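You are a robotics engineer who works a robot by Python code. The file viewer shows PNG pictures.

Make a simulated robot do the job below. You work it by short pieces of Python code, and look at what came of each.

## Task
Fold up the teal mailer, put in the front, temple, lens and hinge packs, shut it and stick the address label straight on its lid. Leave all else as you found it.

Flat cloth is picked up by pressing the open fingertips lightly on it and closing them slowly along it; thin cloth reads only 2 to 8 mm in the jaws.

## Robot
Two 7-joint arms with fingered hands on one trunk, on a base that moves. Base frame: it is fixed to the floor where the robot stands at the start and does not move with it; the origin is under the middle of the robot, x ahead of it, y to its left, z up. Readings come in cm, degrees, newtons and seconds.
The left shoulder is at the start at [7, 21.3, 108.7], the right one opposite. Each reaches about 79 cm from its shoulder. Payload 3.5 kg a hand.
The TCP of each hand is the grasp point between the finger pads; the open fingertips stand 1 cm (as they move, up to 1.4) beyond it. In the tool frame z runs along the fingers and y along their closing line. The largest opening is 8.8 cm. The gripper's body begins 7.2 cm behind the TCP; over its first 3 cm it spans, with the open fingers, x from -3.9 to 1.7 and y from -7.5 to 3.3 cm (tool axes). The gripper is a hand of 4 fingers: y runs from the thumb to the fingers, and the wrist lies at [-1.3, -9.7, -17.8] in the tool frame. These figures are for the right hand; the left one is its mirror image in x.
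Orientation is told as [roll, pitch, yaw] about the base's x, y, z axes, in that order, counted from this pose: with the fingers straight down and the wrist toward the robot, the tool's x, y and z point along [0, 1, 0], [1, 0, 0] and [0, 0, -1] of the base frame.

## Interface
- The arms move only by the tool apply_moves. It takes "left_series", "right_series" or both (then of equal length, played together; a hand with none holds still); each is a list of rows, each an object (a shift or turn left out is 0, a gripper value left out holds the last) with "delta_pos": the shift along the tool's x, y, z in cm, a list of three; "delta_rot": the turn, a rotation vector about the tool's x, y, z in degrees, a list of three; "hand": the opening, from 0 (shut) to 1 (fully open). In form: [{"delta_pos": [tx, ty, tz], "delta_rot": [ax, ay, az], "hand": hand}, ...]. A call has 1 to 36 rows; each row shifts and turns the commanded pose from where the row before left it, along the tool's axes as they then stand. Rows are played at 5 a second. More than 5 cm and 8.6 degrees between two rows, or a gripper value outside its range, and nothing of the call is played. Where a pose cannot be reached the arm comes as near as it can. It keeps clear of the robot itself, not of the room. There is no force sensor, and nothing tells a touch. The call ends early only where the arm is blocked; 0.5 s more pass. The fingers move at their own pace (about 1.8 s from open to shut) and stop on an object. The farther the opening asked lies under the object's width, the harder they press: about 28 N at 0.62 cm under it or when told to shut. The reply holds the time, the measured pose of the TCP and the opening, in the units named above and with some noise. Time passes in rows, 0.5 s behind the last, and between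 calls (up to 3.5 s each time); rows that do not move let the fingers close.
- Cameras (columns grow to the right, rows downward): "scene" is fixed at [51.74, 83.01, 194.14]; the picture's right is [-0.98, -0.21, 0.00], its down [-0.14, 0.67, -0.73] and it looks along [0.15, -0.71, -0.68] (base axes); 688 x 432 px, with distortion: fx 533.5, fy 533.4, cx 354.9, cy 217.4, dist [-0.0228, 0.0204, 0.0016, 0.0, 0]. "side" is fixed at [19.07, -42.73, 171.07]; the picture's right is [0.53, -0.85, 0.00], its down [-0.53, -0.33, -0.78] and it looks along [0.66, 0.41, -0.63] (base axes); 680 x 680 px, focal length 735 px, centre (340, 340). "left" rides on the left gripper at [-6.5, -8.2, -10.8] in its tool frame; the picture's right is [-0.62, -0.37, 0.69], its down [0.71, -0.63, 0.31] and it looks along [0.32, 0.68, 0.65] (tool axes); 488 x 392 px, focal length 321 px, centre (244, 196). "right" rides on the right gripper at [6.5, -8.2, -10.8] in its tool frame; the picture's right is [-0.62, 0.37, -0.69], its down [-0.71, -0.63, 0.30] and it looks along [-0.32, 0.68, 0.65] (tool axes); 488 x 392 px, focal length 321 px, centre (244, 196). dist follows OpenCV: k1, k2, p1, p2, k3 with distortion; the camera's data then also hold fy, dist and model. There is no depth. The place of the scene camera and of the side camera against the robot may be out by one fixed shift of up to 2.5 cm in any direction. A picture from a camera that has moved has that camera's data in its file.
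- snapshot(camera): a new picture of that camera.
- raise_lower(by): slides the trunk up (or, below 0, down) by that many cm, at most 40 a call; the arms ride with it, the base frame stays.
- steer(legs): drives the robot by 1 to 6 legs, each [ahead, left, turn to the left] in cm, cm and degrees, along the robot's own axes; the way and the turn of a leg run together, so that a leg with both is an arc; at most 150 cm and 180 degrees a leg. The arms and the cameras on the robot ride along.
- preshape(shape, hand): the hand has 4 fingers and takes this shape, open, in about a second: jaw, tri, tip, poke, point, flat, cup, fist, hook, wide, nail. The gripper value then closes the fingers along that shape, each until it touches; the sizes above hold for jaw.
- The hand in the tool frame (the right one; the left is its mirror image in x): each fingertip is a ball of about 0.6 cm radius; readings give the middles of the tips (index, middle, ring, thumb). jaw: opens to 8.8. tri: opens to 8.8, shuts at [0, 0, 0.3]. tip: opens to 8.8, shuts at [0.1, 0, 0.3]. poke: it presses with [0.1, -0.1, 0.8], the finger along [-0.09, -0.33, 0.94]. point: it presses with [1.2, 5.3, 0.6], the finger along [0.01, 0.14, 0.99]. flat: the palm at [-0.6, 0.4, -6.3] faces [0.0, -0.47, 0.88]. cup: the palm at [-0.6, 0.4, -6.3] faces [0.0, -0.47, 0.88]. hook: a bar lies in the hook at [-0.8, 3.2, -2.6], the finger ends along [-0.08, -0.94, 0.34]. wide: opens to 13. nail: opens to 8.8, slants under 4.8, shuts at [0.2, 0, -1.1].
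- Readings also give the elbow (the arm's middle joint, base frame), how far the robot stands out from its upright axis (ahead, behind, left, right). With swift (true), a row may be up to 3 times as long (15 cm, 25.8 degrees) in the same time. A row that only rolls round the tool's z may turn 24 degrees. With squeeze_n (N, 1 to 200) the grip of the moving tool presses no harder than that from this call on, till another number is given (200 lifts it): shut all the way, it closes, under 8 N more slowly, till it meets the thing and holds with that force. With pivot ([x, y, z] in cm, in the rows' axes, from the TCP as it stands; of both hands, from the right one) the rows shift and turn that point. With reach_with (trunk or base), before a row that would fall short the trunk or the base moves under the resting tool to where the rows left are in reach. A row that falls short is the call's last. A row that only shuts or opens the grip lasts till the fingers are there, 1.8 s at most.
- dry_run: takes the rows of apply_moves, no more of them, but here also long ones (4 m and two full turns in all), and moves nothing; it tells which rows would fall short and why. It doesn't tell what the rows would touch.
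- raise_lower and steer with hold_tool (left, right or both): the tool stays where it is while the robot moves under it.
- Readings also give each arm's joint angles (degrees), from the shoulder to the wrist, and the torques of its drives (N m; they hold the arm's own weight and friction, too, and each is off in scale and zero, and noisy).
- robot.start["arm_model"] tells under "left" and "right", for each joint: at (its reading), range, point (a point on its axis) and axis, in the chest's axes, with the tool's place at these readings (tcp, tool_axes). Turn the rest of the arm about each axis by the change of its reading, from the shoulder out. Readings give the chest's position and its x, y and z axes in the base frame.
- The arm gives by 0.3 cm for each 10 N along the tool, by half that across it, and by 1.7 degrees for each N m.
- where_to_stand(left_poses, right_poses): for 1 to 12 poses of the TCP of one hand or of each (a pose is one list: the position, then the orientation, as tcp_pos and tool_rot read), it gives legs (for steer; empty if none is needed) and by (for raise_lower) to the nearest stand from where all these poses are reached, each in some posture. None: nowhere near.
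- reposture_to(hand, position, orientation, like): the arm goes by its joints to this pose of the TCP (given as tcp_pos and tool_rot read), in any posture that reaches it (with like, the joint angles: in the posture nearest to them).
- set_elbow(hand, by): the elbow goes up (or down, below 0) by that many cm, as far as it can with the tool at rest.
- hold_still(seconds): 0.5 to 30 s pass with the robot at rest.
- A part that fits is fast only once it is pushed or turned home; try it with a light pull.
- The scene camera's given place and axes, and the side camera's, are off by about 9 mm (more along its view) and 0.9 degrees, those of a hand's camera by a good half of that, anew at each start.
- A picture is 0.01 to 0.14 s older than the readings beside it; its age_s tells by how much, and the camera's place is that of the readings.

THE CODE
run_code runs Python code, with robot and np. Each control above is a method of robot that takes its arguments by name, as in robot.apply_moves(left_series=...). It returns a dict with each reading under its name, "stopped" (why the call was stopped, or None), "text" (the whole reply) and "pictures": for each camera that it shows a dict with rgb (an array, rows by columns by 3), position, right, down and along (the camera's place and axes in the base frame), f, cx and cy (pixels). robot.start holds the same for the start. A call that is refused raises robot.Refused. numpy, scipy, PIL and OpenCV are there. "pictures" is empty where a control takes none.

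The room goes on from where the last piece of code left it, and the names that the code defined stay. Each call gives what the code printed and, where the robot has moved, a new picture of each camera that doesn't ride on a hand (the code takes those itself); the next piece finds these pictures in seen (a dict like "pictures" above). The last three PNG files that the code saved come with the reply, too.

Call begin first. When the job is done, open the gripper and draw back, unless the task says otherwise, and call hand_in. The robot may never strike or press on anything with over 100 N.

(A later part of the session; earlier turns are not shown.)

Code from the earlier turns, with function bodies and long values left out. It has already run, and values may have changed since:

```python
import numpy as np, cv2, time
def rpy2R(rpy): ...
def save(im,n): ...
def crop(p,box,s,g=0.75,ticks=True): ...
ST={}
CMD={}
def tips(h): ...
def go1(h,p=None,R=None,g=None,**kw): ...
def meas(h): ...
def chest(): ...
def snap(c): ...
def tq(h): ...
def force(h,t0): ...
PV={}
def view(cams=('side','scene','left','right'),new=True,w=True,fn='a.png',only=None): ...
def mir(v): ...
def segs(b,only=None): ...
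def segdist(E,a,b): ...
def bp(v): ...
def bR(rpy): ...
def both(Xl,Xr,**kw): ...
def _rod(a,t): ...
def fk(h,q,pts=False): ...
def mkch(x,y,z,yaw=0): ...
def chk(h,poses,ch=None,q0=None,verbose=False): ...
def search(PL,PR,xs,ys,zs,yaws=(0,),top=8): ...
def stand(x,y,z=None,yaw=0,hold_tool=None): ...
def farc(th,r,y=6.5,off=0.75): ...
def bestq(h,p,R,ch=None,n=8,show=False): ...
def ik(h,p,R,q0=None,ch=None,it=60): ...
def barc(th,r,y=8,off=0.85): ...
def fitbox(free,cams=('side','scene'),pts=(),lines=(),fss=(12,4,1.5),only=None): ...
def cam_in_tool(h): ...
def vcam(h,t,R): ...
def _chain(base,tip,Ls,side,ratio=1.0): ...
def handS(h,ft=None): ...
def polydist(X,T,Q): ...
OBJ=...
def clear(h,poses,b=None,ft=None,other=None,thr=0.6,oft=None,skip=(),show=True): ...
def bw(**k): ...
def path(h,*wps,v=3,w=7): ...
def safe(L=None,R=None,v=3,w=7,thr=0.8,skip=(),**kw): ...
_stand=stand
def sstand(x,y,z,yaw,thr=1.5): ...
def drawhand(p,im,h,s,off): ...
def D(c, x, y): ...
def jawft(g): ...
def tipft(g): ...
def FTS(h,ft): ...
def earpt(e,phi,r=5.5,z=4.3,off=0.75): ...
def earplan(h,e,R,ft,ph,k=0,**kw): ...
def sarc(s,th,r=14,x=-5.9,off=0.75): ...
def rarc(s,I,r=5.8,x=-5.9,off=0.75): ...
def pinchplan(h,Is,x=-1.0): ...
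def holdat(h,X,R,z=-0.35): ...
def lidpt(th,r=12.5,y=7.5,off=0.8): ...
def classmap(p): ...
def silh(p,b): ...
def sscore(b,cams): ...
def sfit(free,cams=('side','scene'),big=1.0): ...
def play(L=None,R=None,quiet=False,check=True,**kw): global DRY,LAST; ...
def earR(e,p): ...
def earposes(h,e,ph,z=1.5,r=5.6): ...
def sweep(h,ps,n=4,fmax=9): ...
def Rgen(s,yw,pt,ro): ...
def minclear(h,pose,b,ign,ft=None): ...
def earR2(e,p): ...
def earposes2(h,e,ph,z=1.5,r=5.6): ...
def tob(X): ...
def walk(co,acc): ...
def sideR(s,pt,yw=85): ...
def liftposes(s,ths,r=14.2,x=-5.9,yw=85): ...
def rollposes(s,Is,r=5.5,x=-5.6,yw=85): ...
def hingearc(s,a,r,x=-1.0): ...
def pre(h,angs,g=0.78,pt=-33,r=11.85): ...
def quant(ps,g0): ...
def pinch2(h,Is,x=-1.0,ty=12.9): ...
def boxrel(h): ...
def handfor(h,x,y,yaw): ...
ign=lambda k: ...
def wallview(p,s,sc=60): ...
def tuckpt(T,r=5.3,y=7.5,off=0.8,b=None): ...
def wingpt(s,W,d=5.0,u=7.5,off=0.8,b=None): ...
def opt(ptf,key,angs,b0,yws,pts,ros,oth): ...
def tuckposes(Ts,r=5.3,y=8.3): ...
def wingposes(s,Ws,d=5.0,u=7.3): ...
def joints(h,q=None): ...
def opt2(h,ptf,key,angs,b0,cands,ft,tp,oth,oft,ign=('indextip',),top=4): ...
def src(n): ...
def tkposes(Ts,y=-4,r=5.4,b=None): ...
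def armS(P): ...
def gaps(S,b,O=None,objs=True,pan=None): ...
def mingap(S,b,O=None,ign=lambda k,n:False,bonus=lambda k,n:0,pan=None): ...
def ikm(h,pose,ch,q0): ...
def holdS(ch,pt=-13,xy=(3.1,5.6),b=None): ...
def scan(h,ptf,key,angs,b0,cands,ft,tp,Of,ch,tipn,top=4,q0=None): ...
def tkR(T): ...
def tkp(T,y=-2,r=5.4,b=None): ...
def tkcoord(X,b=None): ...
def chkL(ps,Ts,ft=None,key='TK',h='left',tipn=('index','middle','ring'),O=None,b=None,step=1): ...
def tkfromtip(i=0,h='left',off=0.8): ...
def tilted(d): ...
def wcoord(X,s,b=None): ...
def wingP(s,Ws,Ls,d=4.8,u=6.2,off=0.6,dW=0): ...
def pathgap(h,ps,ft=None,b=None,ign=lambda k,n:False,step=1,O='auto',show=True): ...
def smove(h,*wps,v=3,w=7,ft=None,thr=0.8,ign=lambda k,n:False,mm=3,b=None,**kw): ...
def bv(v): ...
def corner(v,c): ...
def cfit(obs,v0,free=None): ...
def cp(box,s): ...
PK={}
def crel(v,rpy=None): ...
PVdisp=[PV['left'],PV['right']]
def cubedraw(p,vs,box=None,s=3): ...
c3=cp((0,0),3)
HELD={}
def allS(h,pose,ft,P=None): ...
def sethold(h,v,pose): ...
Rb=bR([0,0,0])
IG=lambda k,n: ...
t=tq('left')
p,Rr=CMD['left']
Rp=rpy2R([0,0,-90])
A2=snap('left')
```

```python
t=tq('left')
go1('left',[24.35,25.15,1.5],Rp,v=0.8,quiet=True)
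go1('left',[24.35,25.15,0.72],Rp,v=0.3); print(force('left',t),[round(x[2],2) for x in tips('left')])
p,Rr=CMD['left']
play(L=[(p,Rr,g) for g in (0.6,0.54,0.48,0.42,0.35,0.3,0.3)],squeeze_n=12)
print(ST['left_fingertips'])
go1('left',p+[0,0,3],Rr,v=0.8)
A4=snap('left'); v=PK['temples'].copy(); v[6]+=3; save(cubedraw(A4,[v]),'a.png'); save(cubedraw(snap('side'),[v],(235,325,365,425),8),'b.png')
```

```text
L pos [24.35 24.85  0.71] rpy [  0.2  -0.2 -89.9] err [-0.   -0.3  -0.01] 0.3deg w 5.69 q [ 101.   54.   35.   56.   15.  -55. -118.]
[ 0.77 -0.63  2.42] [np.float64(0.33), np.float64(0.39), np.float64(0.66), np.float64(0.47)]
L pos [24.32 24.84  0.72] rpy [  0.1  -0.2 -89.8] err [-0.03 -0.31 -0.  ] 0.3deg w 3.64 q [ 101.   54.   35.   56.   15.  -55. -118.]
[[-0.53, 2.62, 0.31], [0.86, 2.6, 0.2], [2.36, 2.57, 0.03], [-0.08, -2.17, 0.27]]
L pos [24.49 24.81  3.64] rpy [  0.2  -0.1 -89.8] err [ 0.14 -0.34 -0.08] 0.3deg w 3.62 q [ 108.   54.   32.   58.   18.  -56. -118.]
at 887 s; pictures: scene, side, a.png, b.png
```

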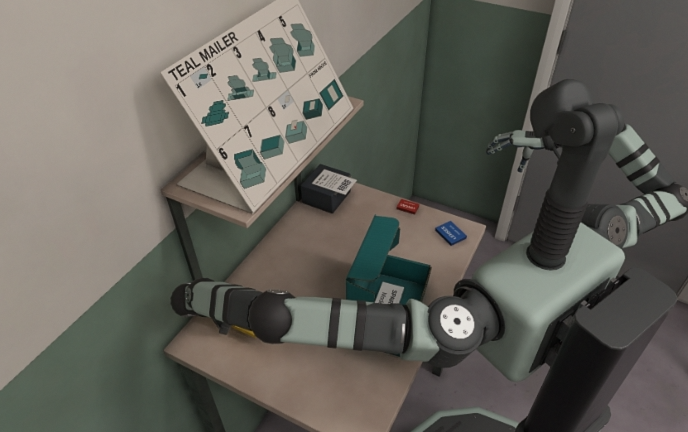

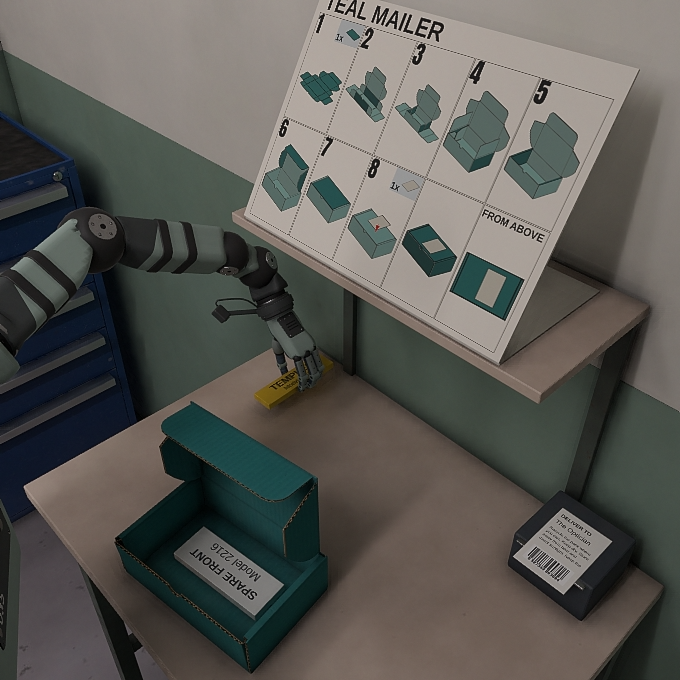

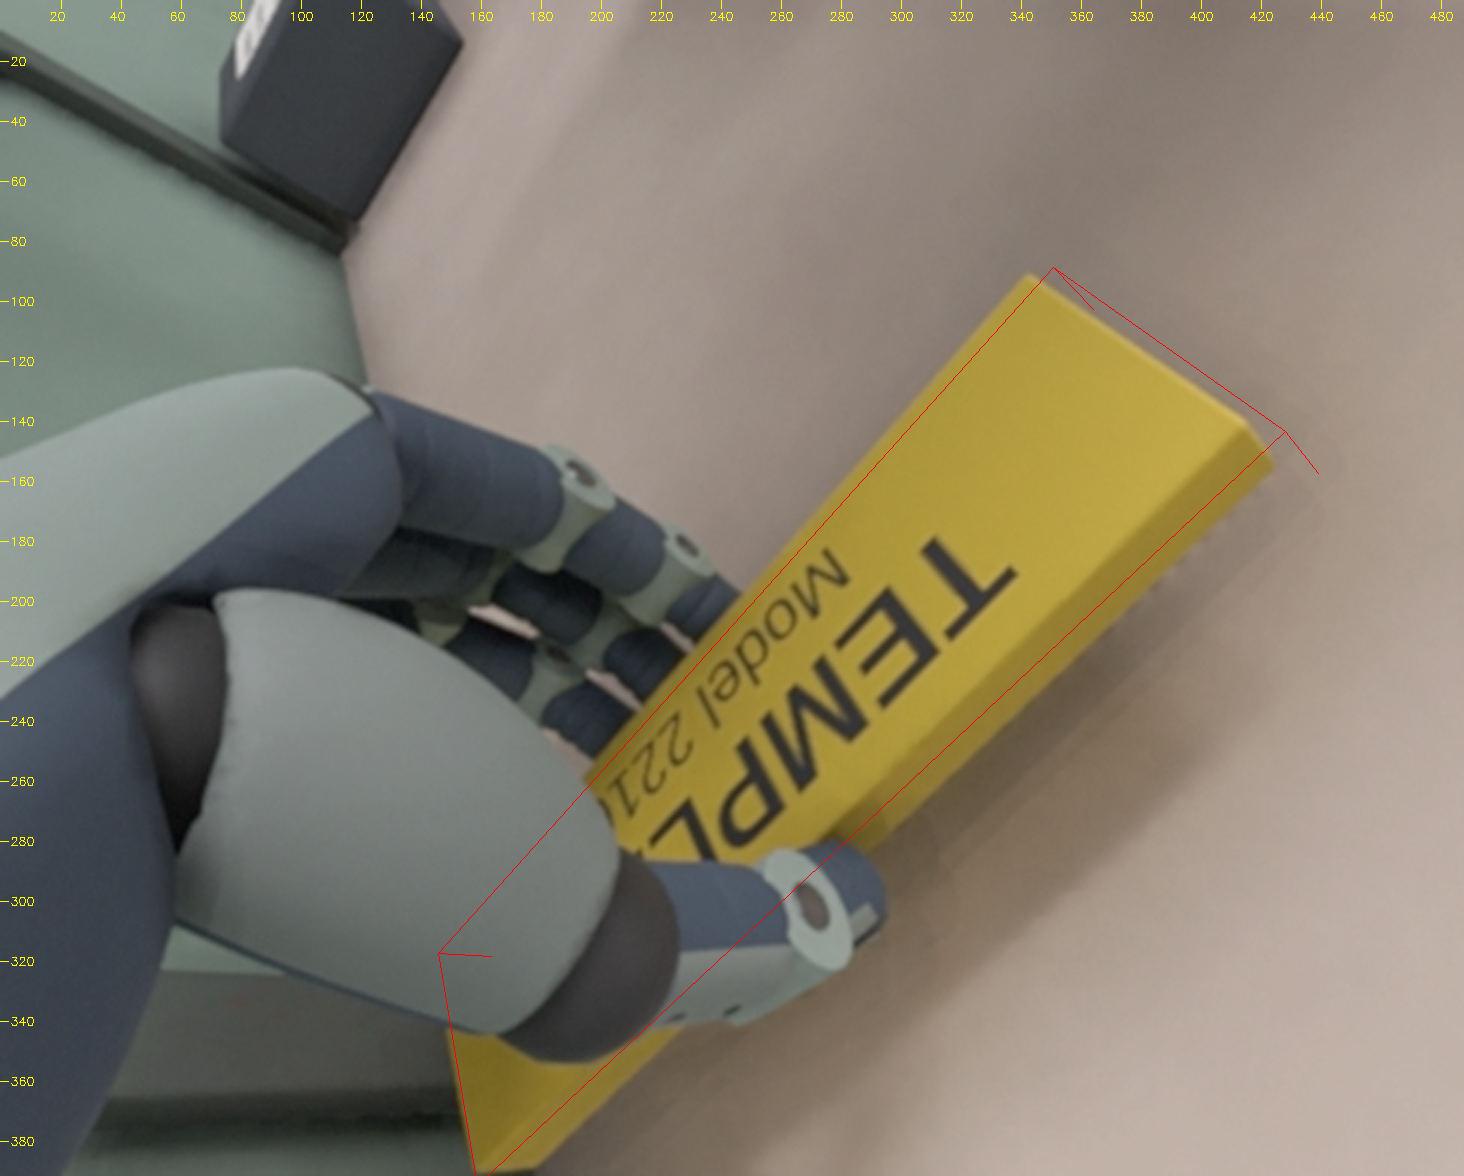

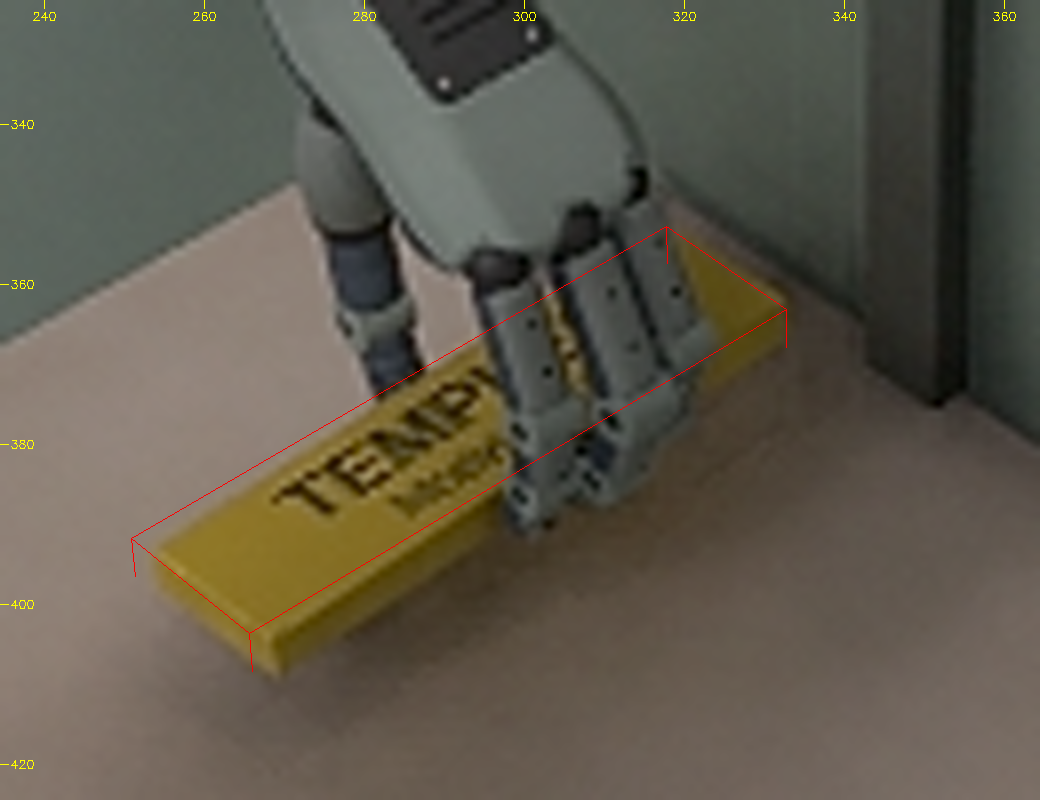

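```python
v[1]-=0.3
sethold('left',v,meas('left')); OBJ.pop('temples')
smove('left',([22,26,7],Rp),([14,28,9],rpy2R([0,0,-77])),v=2,w=5)
_stand(-52,6,38,-15,hold_tool='left')
smove('left',([3,28,12],rpy2R([0,0,-45])),v=2,w=5)
_stand(-60,-2,41,-6,hold_tool='left')
smove('left',(bp([-5,21,12]),bR([0,0,-25])),v=2,w=5)
_stand(-64,-10,42,3,hold_tool='left')
smove('left',(bp([-5.5,15,11.7]),Rb),(bp([-5,0,11.3]),Rb),(bp([-2.0,0,9]),Rb),(bp([0.5,0,5.5]),Rb),(bp([0.6,0,3.2]),Rb),v=1.6,w=5,ign=IG)
view()
```

```text
left gap (4.2, ('table', 'indextip'), 0) of 8 margin 27
L pos [14.1  27.85  8.78] rpy [  0.1   0.1 -77.2] err [ 0.1  -0.15 -0.22] 0.2deg w 3.59 q [ 157.   84.   18.   97.   54.  -28. -123.]
chest [-51.99   6.08  37.8 ]
L pos [14.11 27.78  8.8 ] rpy [  0.    0.1 -76.9] err [0. 0. 0.] 0.0deg w 3.59 q [ 101.   45.   35.   51.   10.  -55. -106.]
R pos [-20.64 -39.81  28.01] rpy [ -0.1 -25.   19.8] err [0. 0. 0.] 0.0deg w 8.3 q [145. 107.  65. 119.  60. -18. -99.]
left gap (5.97, ('LID', 'pack'), 6) of 7 margin 38
L pos [ 2.85 28.07 12.23] rpy [ -0.2   0.1 -45. ] err [-0.15  0.07  0.23] 0.2deg w 3.59 q [136.  74.  28. 107.  33.  -7. -89.]
chest [-59.95  -2.19  40.86]
L pos [ 2.98 28.27 12.13] rpy [ -0.1   0.  -44.9] err [0. 0. 0.] 0.0deg w 3.54 q [108.  49.  35.  67.  13. -31. -87.]
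R pos [-21.84 -42.28  31.12] rpy [  0.1 -24.9  28.8] err [0. 0. 0.] 0.0deg w 8.3 q [145. 107.  65. 119.  61. -18. -99.]
left gap (4.02, ('SL', 'pack'), 9) of 10 margin 16
L pos [-14.74  23.01  11.82] rpy [  0.    0.1 -16.6] err [ 0.04 -0.09 -0.01] 0.4deg w 3.6 q [128.  75.  30. 128.  34.  26. -64.]
chest [-64.1   -9.81  41.63]
L pos [-14.82  23.26  11.82] rpy [ -0.3   0.2 -16.3] err [0. 0. 0.] 0.0deg w 3.53 q [120.  61.  32. 107.  22.   8. -70.]
R pos [-20.18 -43.75  31.7 ] rpy [  0.  -24.9  37.8] err [0. 0. 0.] 0.0deg w 8.3 q [144. 107.  65. 119.  60. -18. -99.]
left gap (1.29, ('WL', 'middle'), 9) of 24 margin 31
L pos [-5.92  3.    3.12] rpy [ 0.  -0.1  8.8] err [ 0.13 -0.19  0.09] 0.1deg w 3.57 q [ 95.  11.  46.  80.  40.  25. -13.]
at 916 s; pictures: scene, side, a.png
```

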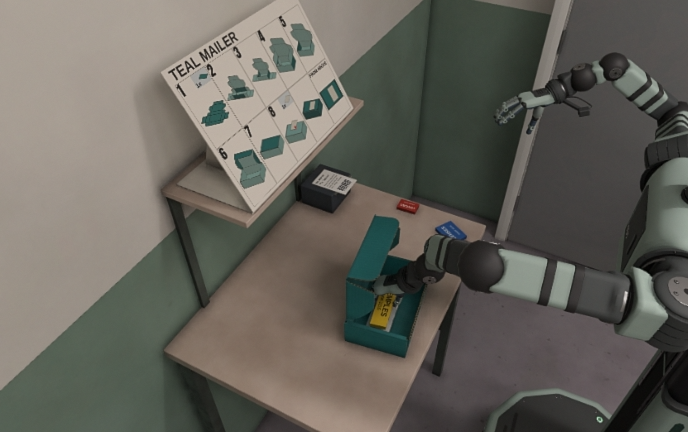

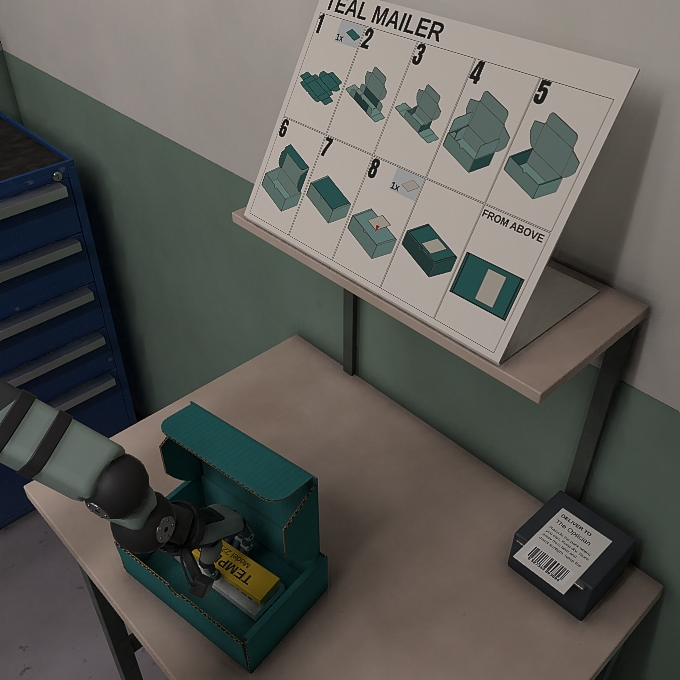

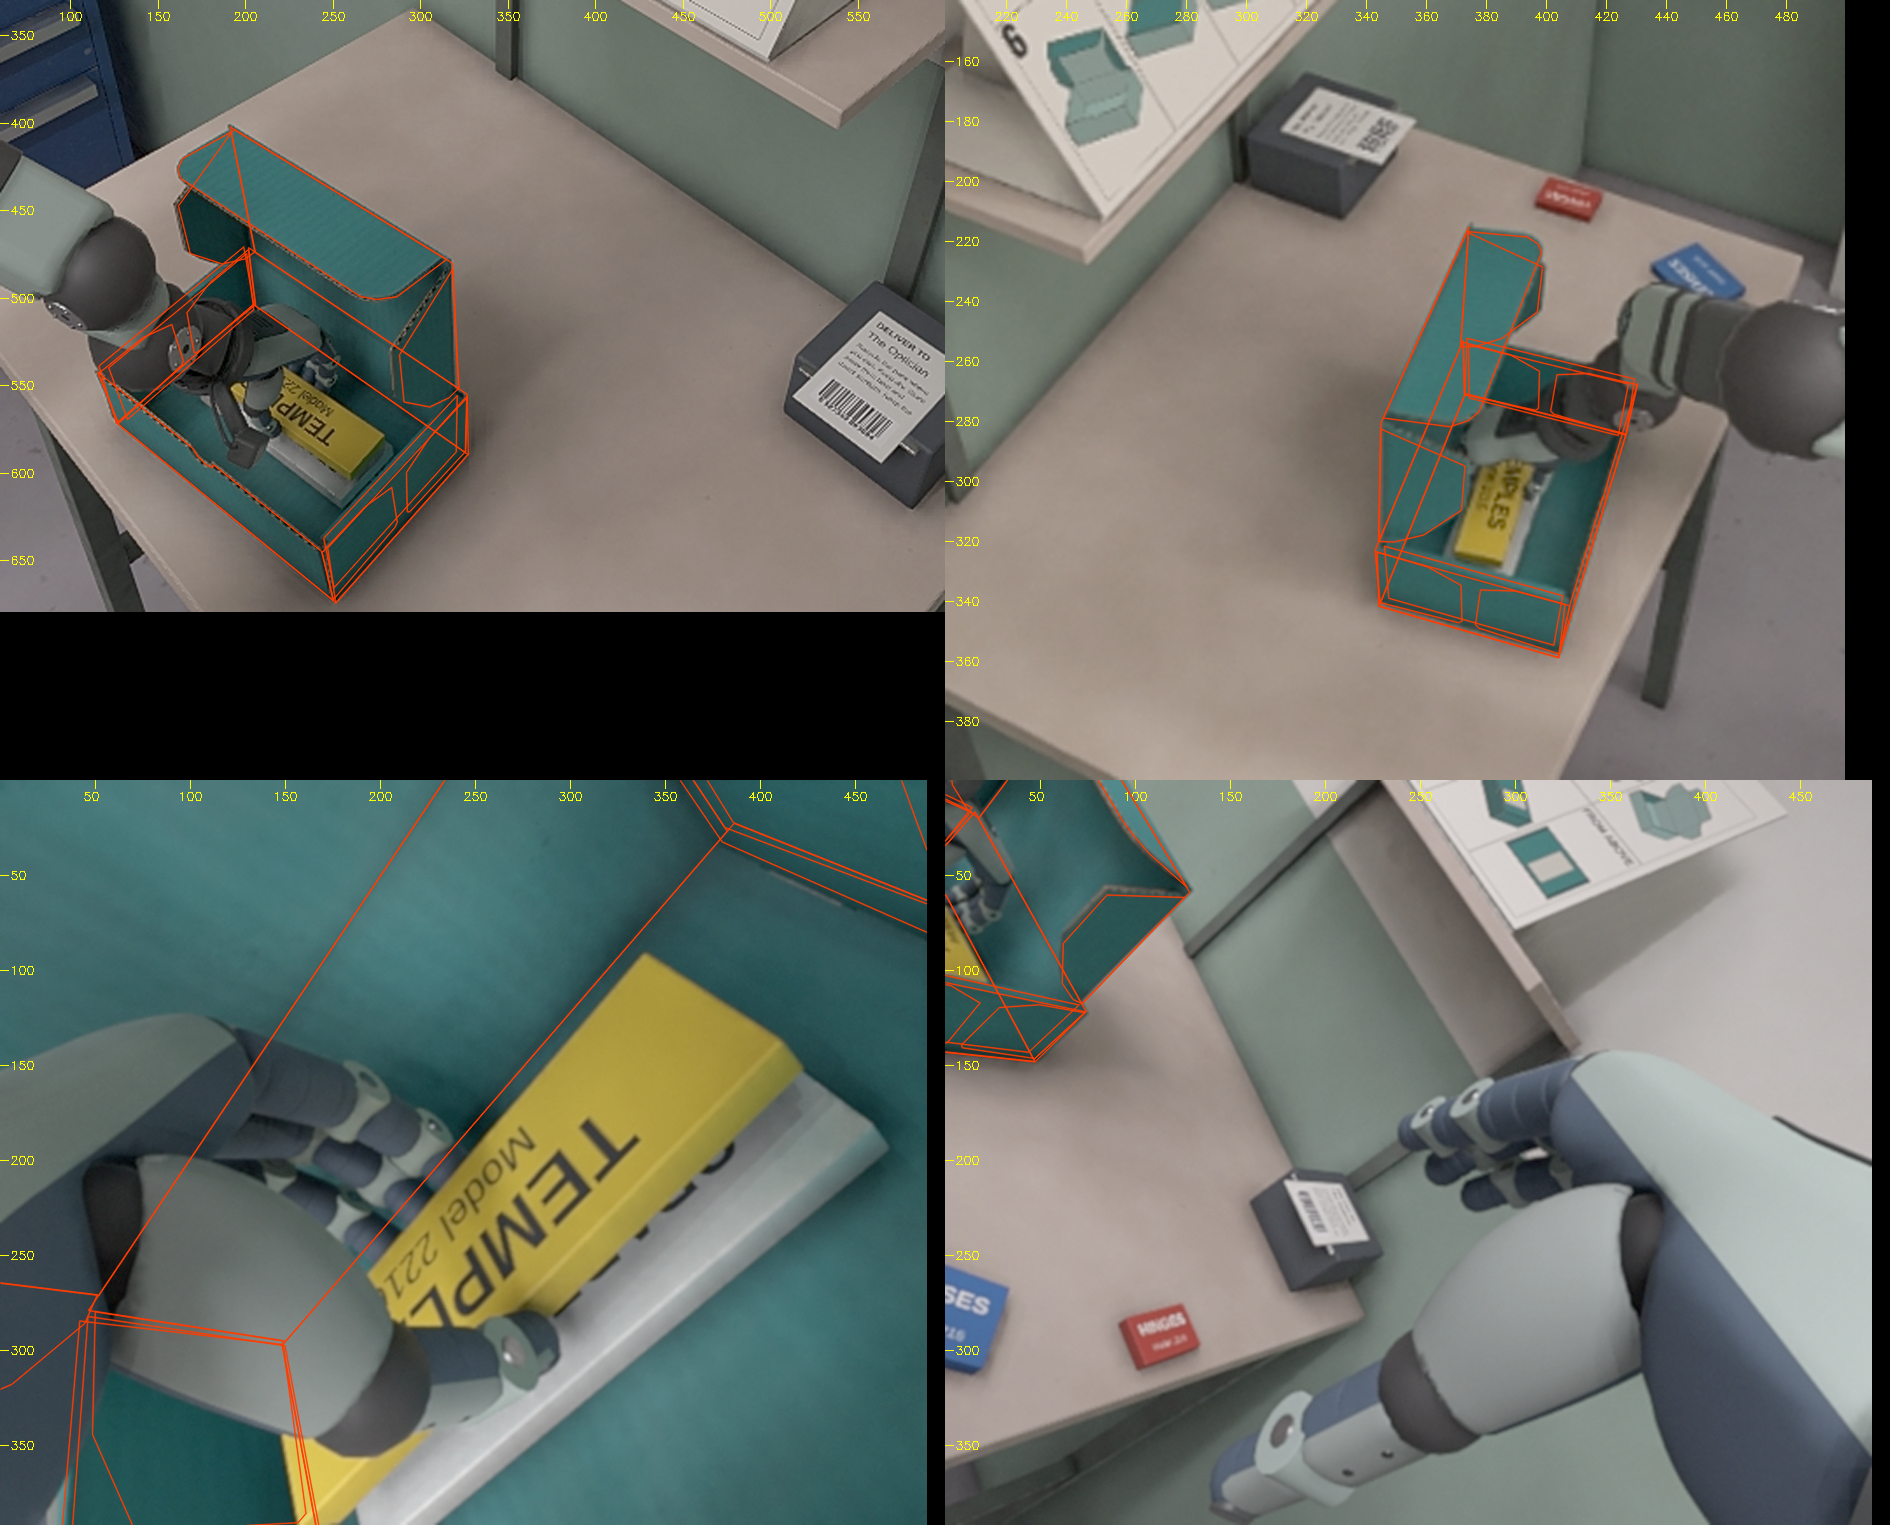

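```python
t=tq('left')
go1('left',bp([0.55,0,2.7]),Rb,v=0.4,quiet=True); go1('left',bp([0.55,0,2.35]),Rb,v=0.3); print(force('left',t),[round(x[2],2) for x in tips('left')])
p,Rr=CMD['left']
play(L=[(p,Rr,g) for g in (0.46,0.52,0.59,0.59)]); HELD.pop('left')
smove('left',(bp([0.5,0,4.8]),Rb),(bp([-1.5,0,8.5]),Rb),(bp([-5.5,0,11.5]),Rb),v=1.5,ign=IG,thr=0.5)
smove('left',(bp([-6.5,15,13]),Rb),(bp([-4,24,16]),bR([0,0,-25])),v=2.5)
view()
```

```text
L pos [-6.1   3.05  2.36] rpy [0.  0.  8.8] err [-0.   -0.14  0.18] 0.1deg w 3.58 q [ 94.  10.  45.  80.  39.  25. -13.]
[-2.78  1.64  3.7 ] [np.float64(2.05), np.float64(2.1), np.float64(2.22), np.float64(2.22)]
L pos [-5.98  3.06  2.29] rpy [0.  0.  8.8] err [ 0.12 -0.13  0.11] 0.1deg w 5.02 q [ 94.  10.  45.  79.  39.  25. -13.]
left gap (1.55, ('B', 'middle'), 0) of 9 margin 35
L pos [-12.03   2.09  11.4 ] rpy [0.  0.  8.8] err [ 0.05 -0.17  0.07] 0.1deg w 5.05 q [108.  16.  52. 104.  55.  28.   1.]
left gap (1.81, ('WL', 'middle'), 3) of 11 margin 27
L pos [-14.18  26.21  15.83] rpy [  0.   -0.3 -16.4] err [ 0.06  0.   -0.  ] 0.3deg w 5.05 q [127.  65.  34. 104.  30.   2. -72.]
at 926 s; pictures: scene, side, a.png
```

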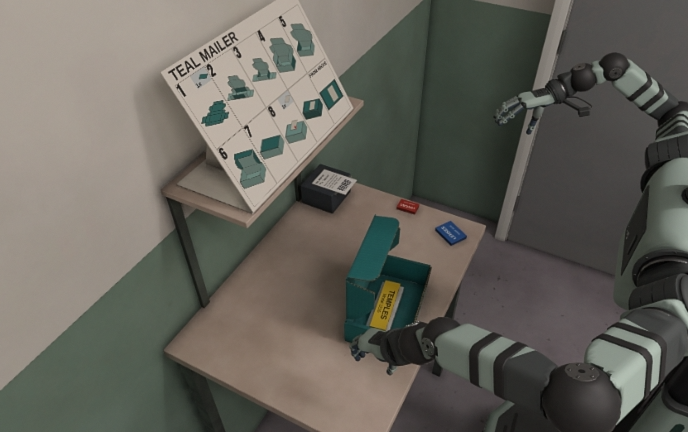

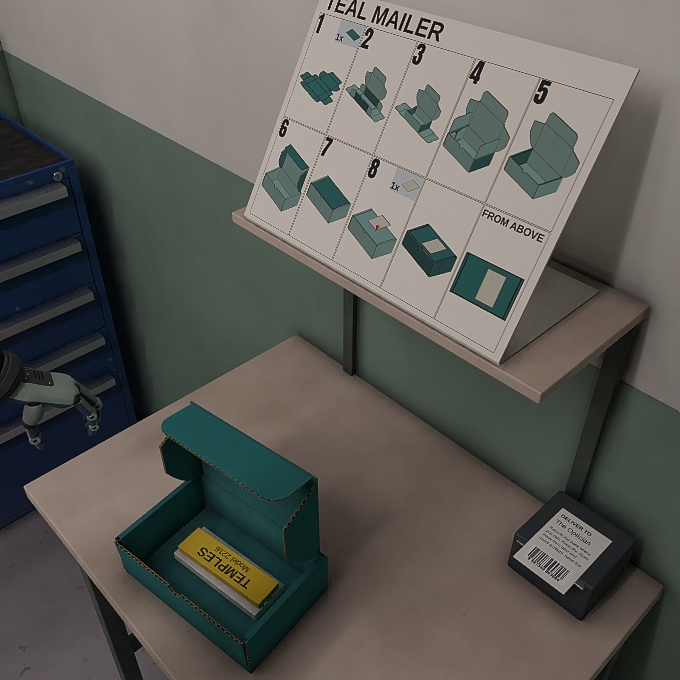

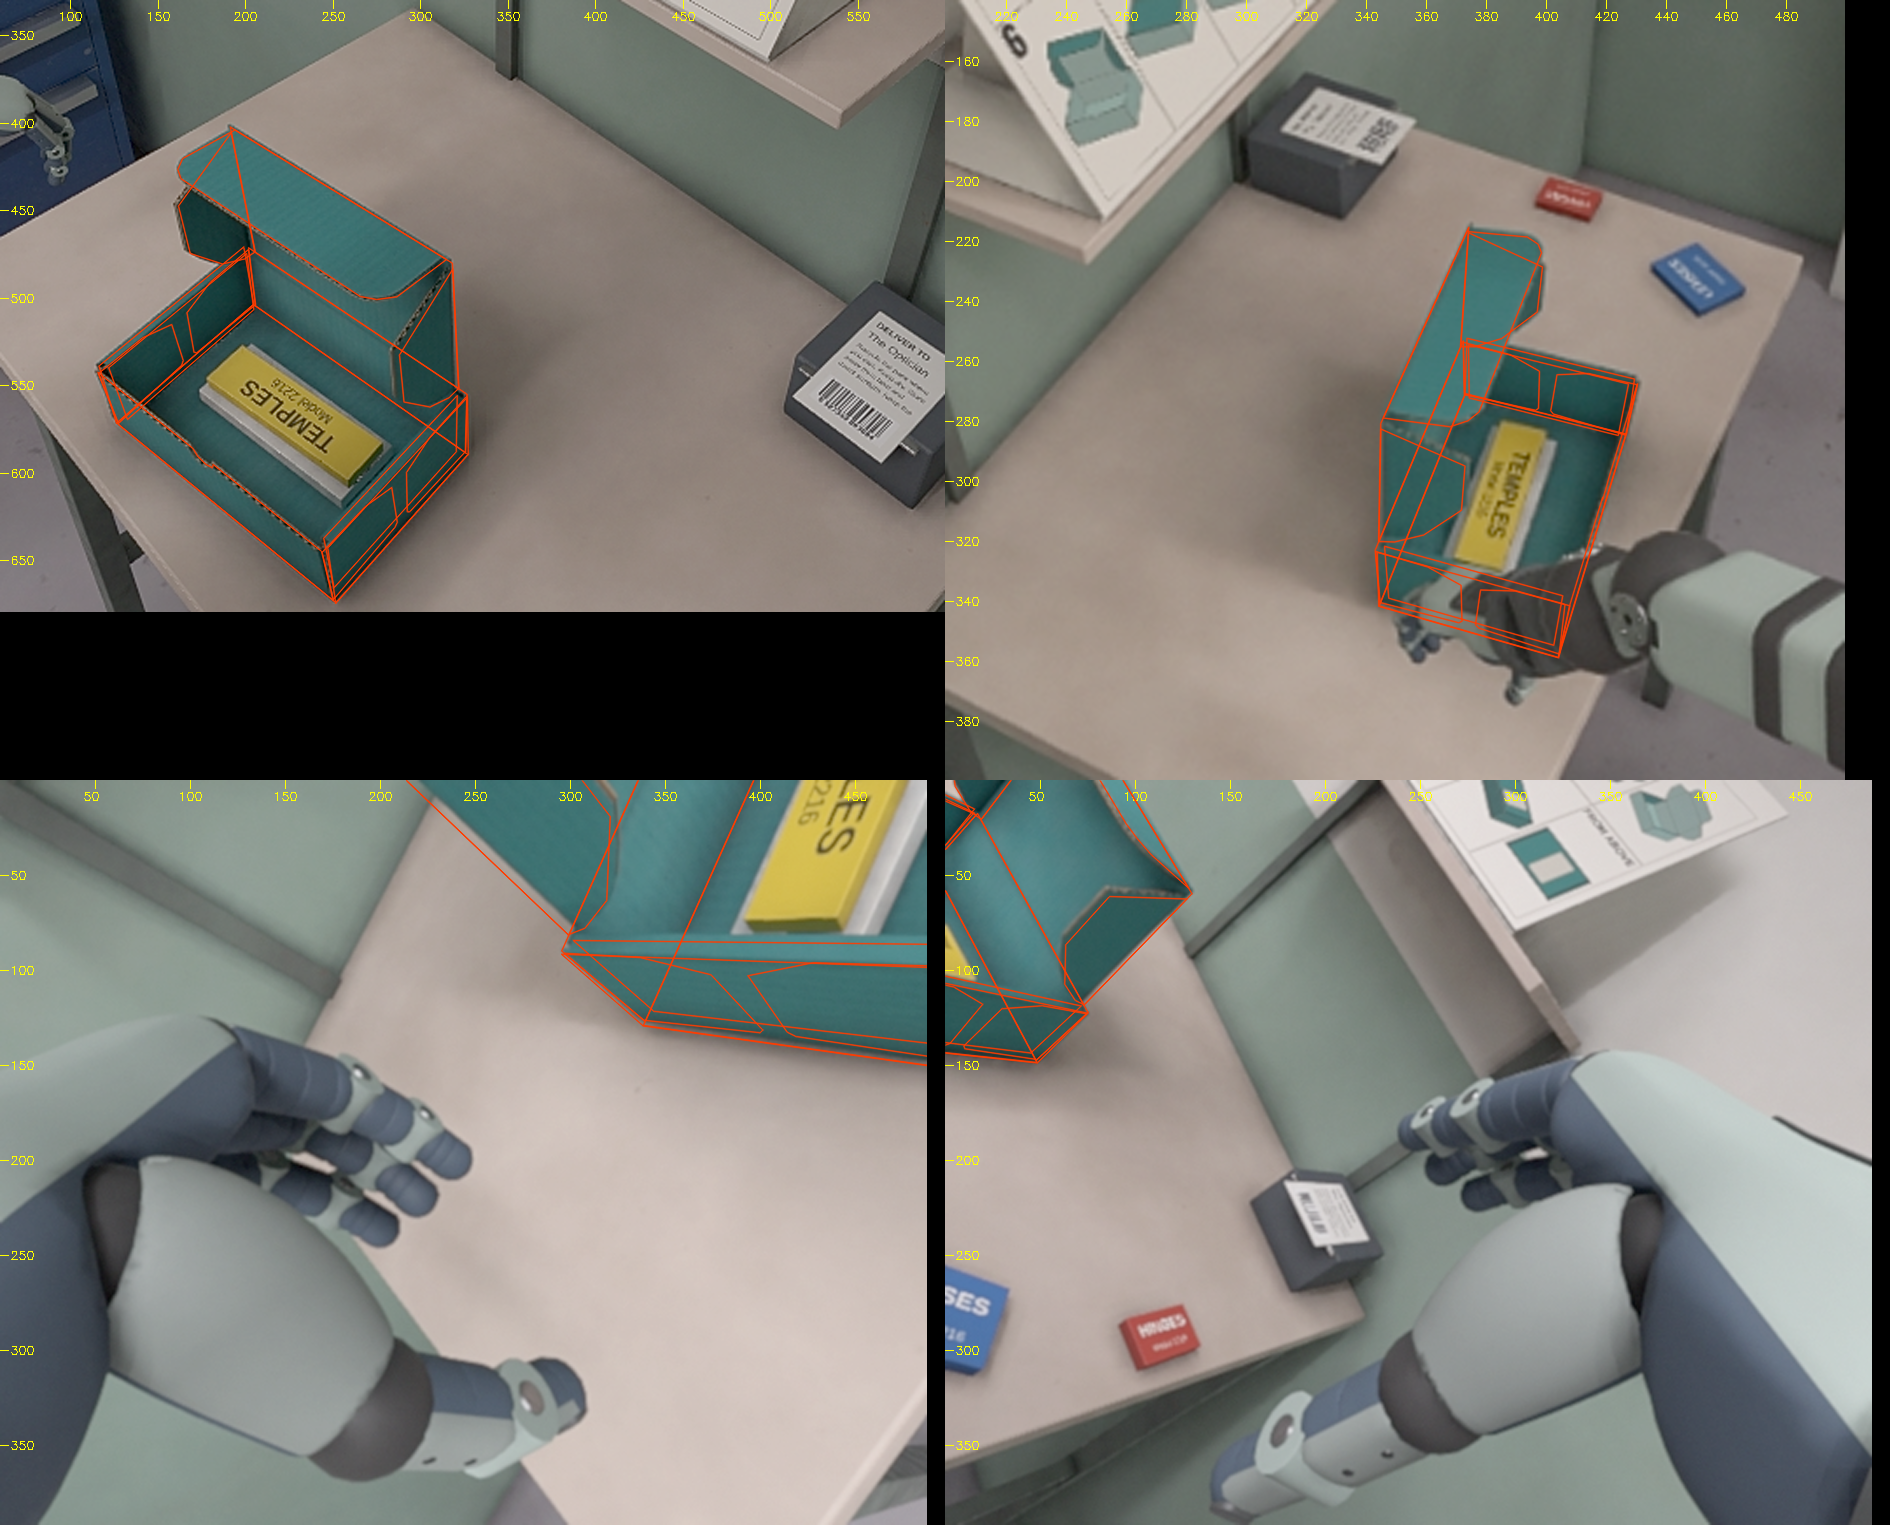

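```python
Rq=rpy2R([0,0,35])
smove('right',([-17,-39,9],Rq,0.9))
A1=snap('right'); Pc=snap('scene')
save(crop(A1,(0,0,488,392),3),'a.png'); save(crop(Pc,(385,190,480,255),14),'b.png')
```

```text
right gap (6.98, ('lens', 'indextip'), 7) of 8 margin 24
R pos [-16.82 -39.23   9.27] rpy [-0.3 -0.3 35.1] err [ 0.18 -0.23  0.27] 0.4deg w 7.94 q [118.  72.  34. 111.  22.   3. -91.]
at 928 s; pictures: scene, side, a.png, b.png
```

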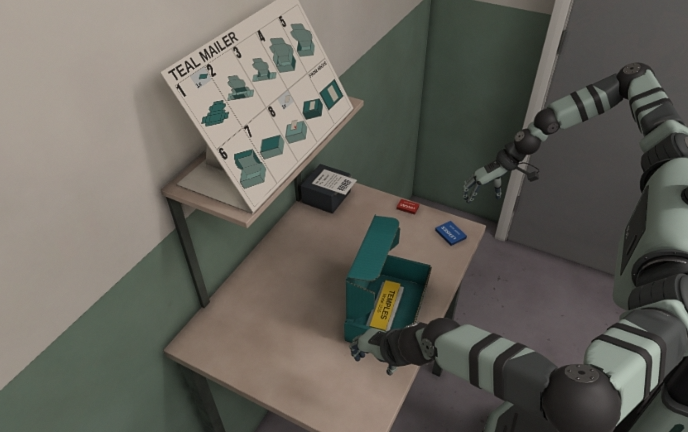

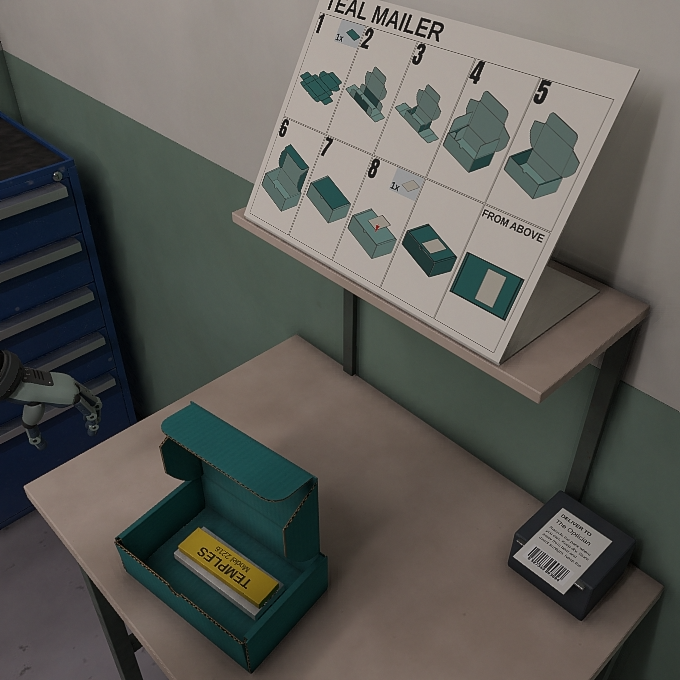

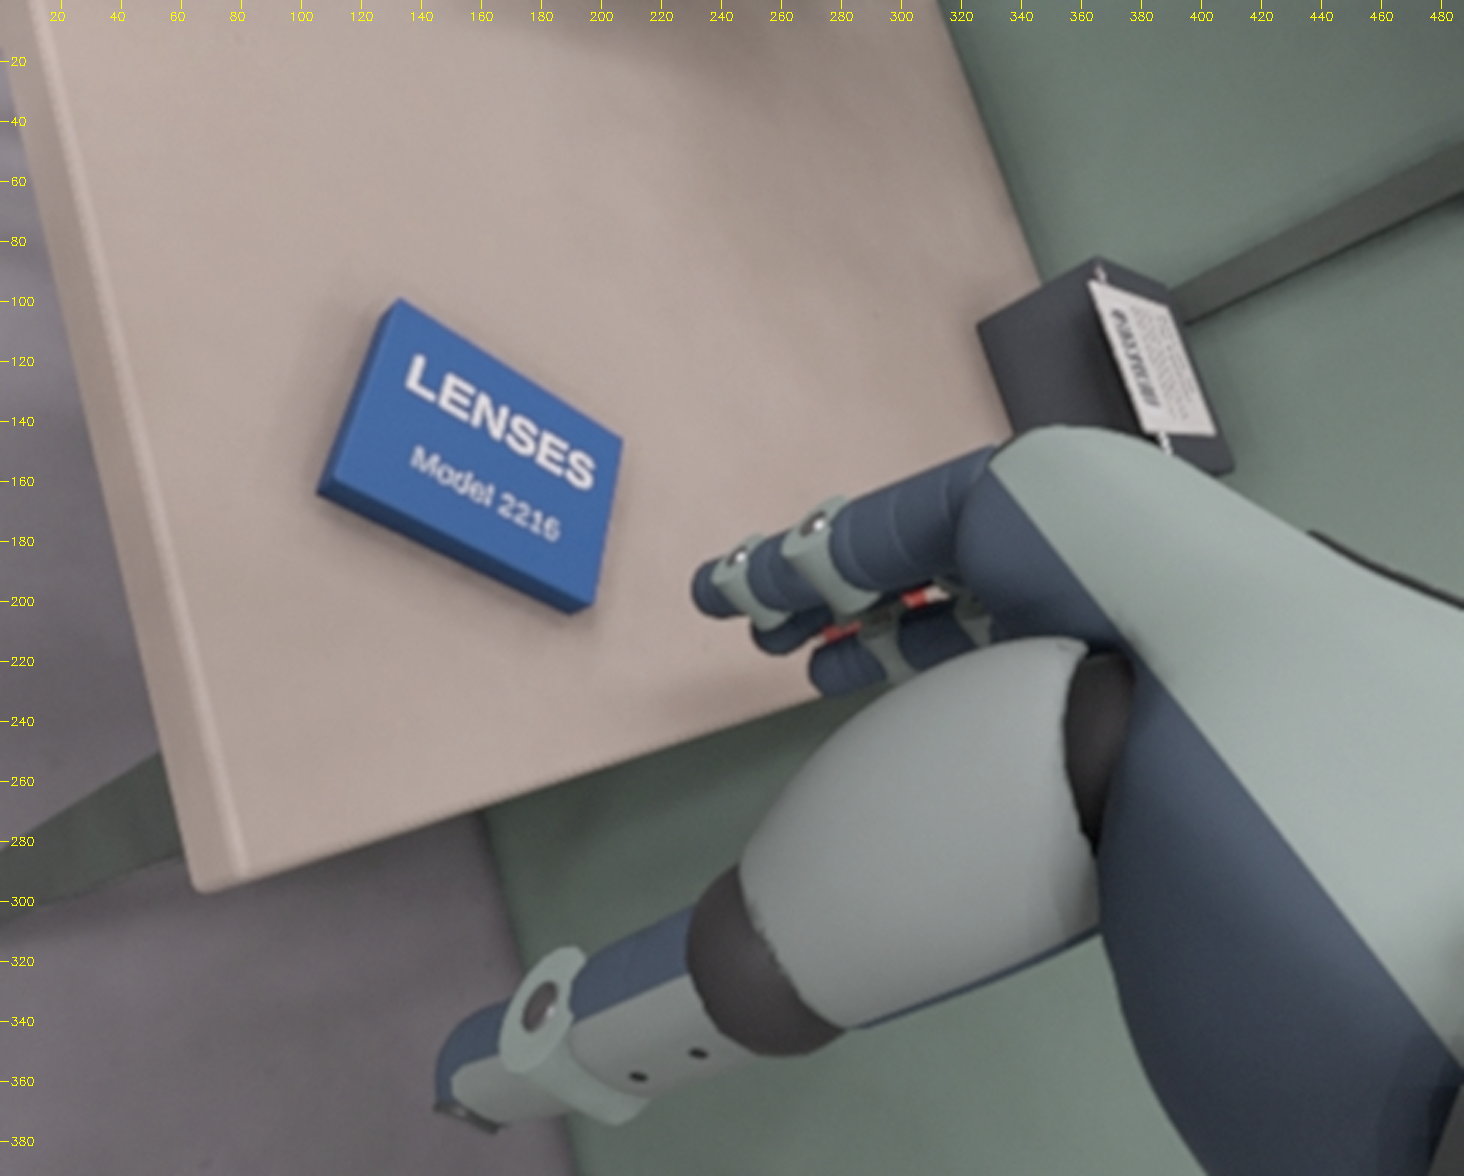

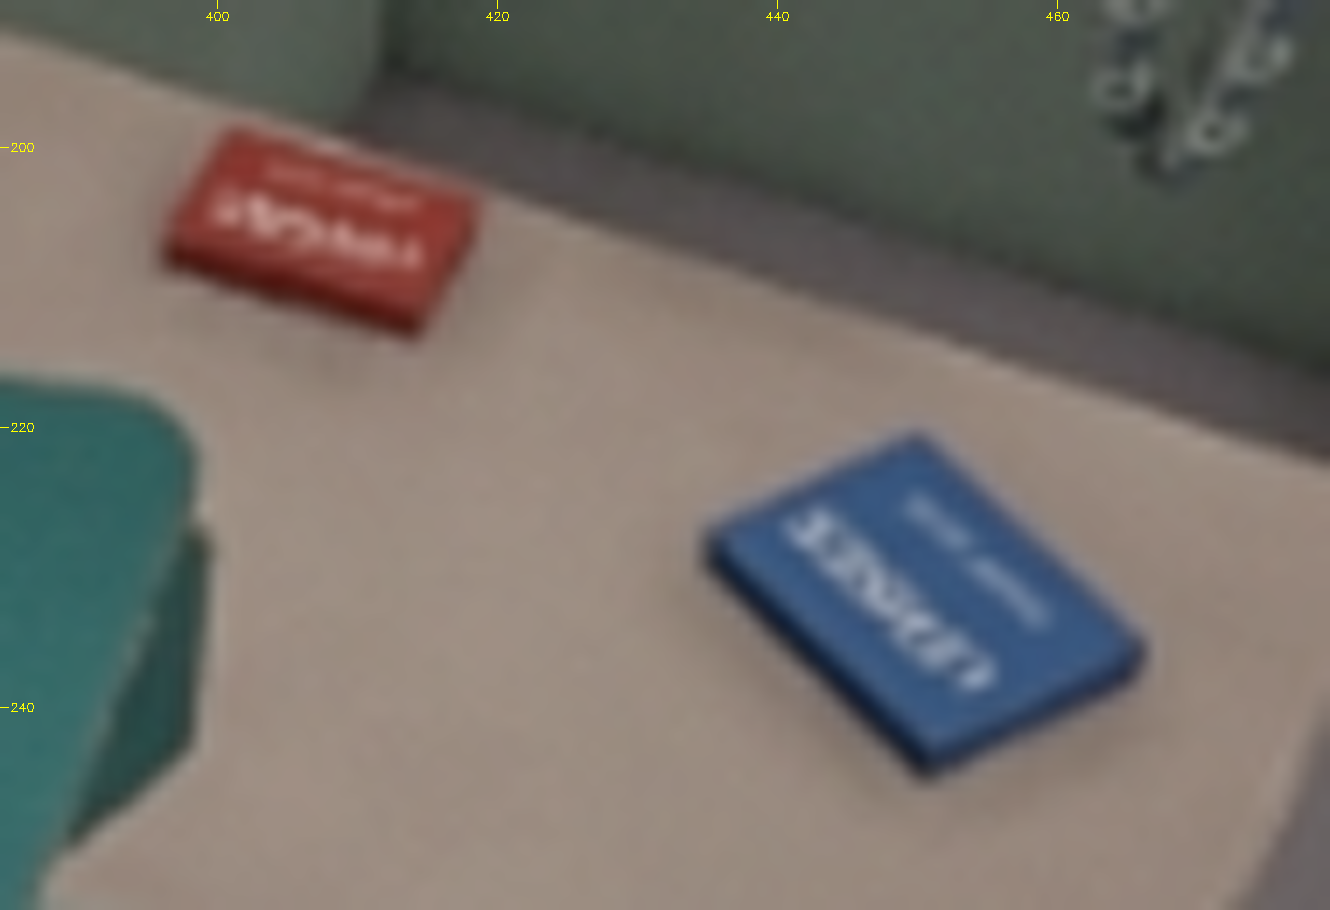

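```python
PVdisp.append(A1)
c14=cp((385,190),14)
PK['lens']=cfit([(A1,(-1,1,1),c3(400,297)),(A1,(1,1,1),c3(624,440)),(A1,(1,-1,1),c3(594,603)),(A1,(-1,-1,1),c3(332,477)),(A1,(-1,-1,0),c3(316,492)),(A1,(1,-1,0),c3(573,614)),
 (Pc,(-1,1,1),c14(928,755)),(Pc,(1,1,1),c14(703,535)),(Pc,(1,-1,1),c14(918,430)),(Pc,(-1,-1,1),c14(1147,645))],[-11.5,-31,-40,7,5.5,1,-0.3],free=[0,1,2,3,4,5])
PK['hinge']=cfit([(Pc,(-1,1,1),c14(420,315)),(Pc,(1,1,1),c14(165,243)),(Pc,(1,-1,1),c14(235,125)),(Pc,(-1,-1,1),c14(480,197)),(Pc,(-1,1,0),c14(418,340)),(Pc,(1,1,0),c14(163,265))],[4.5,-35,0,6,4,1,-0.3],free=[0,1,2,3,4,5])
for k in ('lens','hinge'):
    v=PK[k]; Rq=rpy2R([0,0,v[2]+90]); print(k,chk('right',[(np.array([v[0],v[1],z]),Rq) for z in (8,0.7)],verbose=True))
PRq=[(bp([-5.5,-15,12]),Rb),(bp([-5,-4,11]),Rb),(bp([0.5,4,3.3]),Rb),(bp([0.5,-4,3.3]),Rb)]
print(chk('right',PRq,verbose=True))
PRall=[(np.array([PK[k][0],PK[k][1],0.7]),rpy2R([0,0,PK[k][2]+90])) for k in ('lens','hinge')]
search([],PRq,[-68,-62,-56],[-10,0,10,20],[38,44],[-10,0,10,20],top=6)
search([],PRall,[-64,-56,-48],[-30,-20,-10,0],[34,42],[-10,0,10,20],top=6)
```

```text
fit [-11.33 -30.32 -31.16   7.52   5.74   1.05  -0.3 ] rms 0.36
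fit [  4.27 -35.65   3.34   5.84   4.21   0.69  -0.3 ] rms 0.09
  r [-11.3 -30.3   8. ] q [106.  48.  38.  93.  13. -15. -95.] score 51.1 elbow [-34. -50.  45.] wrist [-15. -39.  26.]
  r [-11.3 -30.3   0.7] q [ 93.  44.  39.  84.   4. -14. -97.] score 60.4 elbow [-33. -49.  40.] wrist [-15. -39.  18.]
lens 51.10099658275813
  r [  4.3 -35.6   8. ] q [  85.   25.   36.   27.   -6.  -69. -107.] score -11.4 elbow [-28. -40.  37.] wrist [ -1. -44.  27.]
  r [  4.3 -35.6   0.7] q [  71.   18.   42.    8.   -0.  -73. -116.] score -12.6 elbow [-29. -37.  30.] wrist [ -3. -44.  20.]
hinge -12.5841119587588
  r [ -9.8 -12.6  11.8] q [107.  14.  52.  98.  46.  24. -14.] score 36.5 elbow [-28. -34.  49.] wrist [-19. -15.  30.]
  r [-11.   -1.6  10.8] q [ 99.  -4.  62.  82.  56.  23. -10.] score 19.2 elbow [-27. -25.  45.] wrist [-20.  -4.  29.]
  r [-6.8  7.1  3.1] q [ 60. -18. 111.  36.  29.  54. -90.] score 5.4 elbow [-33. -18.  29.] wrist [-16.   4.  21.]
  r [-5.5 -0.8  3.1] q [ 65.  -1. 100.  54.  45.  47. -68.] score 21.5 elbow [-29. -26.  30.] wrist [-15.  -3.  21.]
5.4437675354195285
[45.2, 99.0, 45.2, -68.0, 20.0, 38.0, 0.0]
[43.8, 99.0, 43.8, -68.0, 20.0, 44.0, 0.0]
[41.5, 99.0, 41.5, -68.0, 10.0, 44.0, 10.0]
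[40.8, 99.0, 40.8, -68.0, 20.0, 44.0, 10.0]
[38.5, 99.0, 38.5, -62.0, 20.0, 38.0, -10.0]
[38.1, 99.0, 38.1, -62.0, 20.0, 44.0, -10.0]
[37.7, 99.0, 37.7, -56.0, -30.0, 42.0, 10.0]
[34.0, 99.0, 34.0, -56.0, -20.0, 42.0, 10.0]
[33.3, 99.0, 33.3, -48.0, -10.0, 42.0, -10.0]
[33.0, 99.0, 33.0, -48.0, 0.0, 42.0, 10.0]
[32.4, 99.0, 32.4, -56.0, -10.0, 42.0, 20.0]
[31.7, 99.0, 31.7, -56.0, 0.0, 34.0, 20.0]
at 928 s; pictures: none, as the robot has not moved
```

```python
v=PK['lens']; Rp=rpy2R([0,0,v[2]+90]); OBJ.pop('lens')
c=np.array([v[0],v[1],0.])
smove('right',(c+[0,0,5],Rp,0.86),(c+[0,0,2.6],Rp,0.86),v=2)
t=tq('right')
go1('right',c+[0,0,1.4],Rp,v=0.6,quiet=True)
go1('right',c+[0,0,0.8],Rp,v=0.3); print(force('right',t),[round(x[2],2) for x in tips('right')])
A2=snap('right'); save(cubedraw(A2,[PK['lens'],PK['hinge']]),'a.png')
```

```text
right gap (1.74, ('table', 'indextip'), 7) of 8 margin 37
R pos [-11.17 -30.38   2.76] rpy [ 0.   0.2 58.8] err [ 0.16 -0.07  0.16] 0.2deg w 7.71 q [ 97.  45.  38.  87.   6. -14. -96.]
R pos [-11.24 -30.41   0.94] rpy [-0.   0.1 58.8] err [ 0.09 -0.09  0.14] 0.1deg w 7.71 q [ 94.  44.  38.  84.   4. -14. -96.]
[-0.42 -0.1   1.75] [np.float64(0.59), np.float64(0.64), np.float64(0.95), np.float64(0.67)]
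at 933 s; pictures: scene, side, a.png
```

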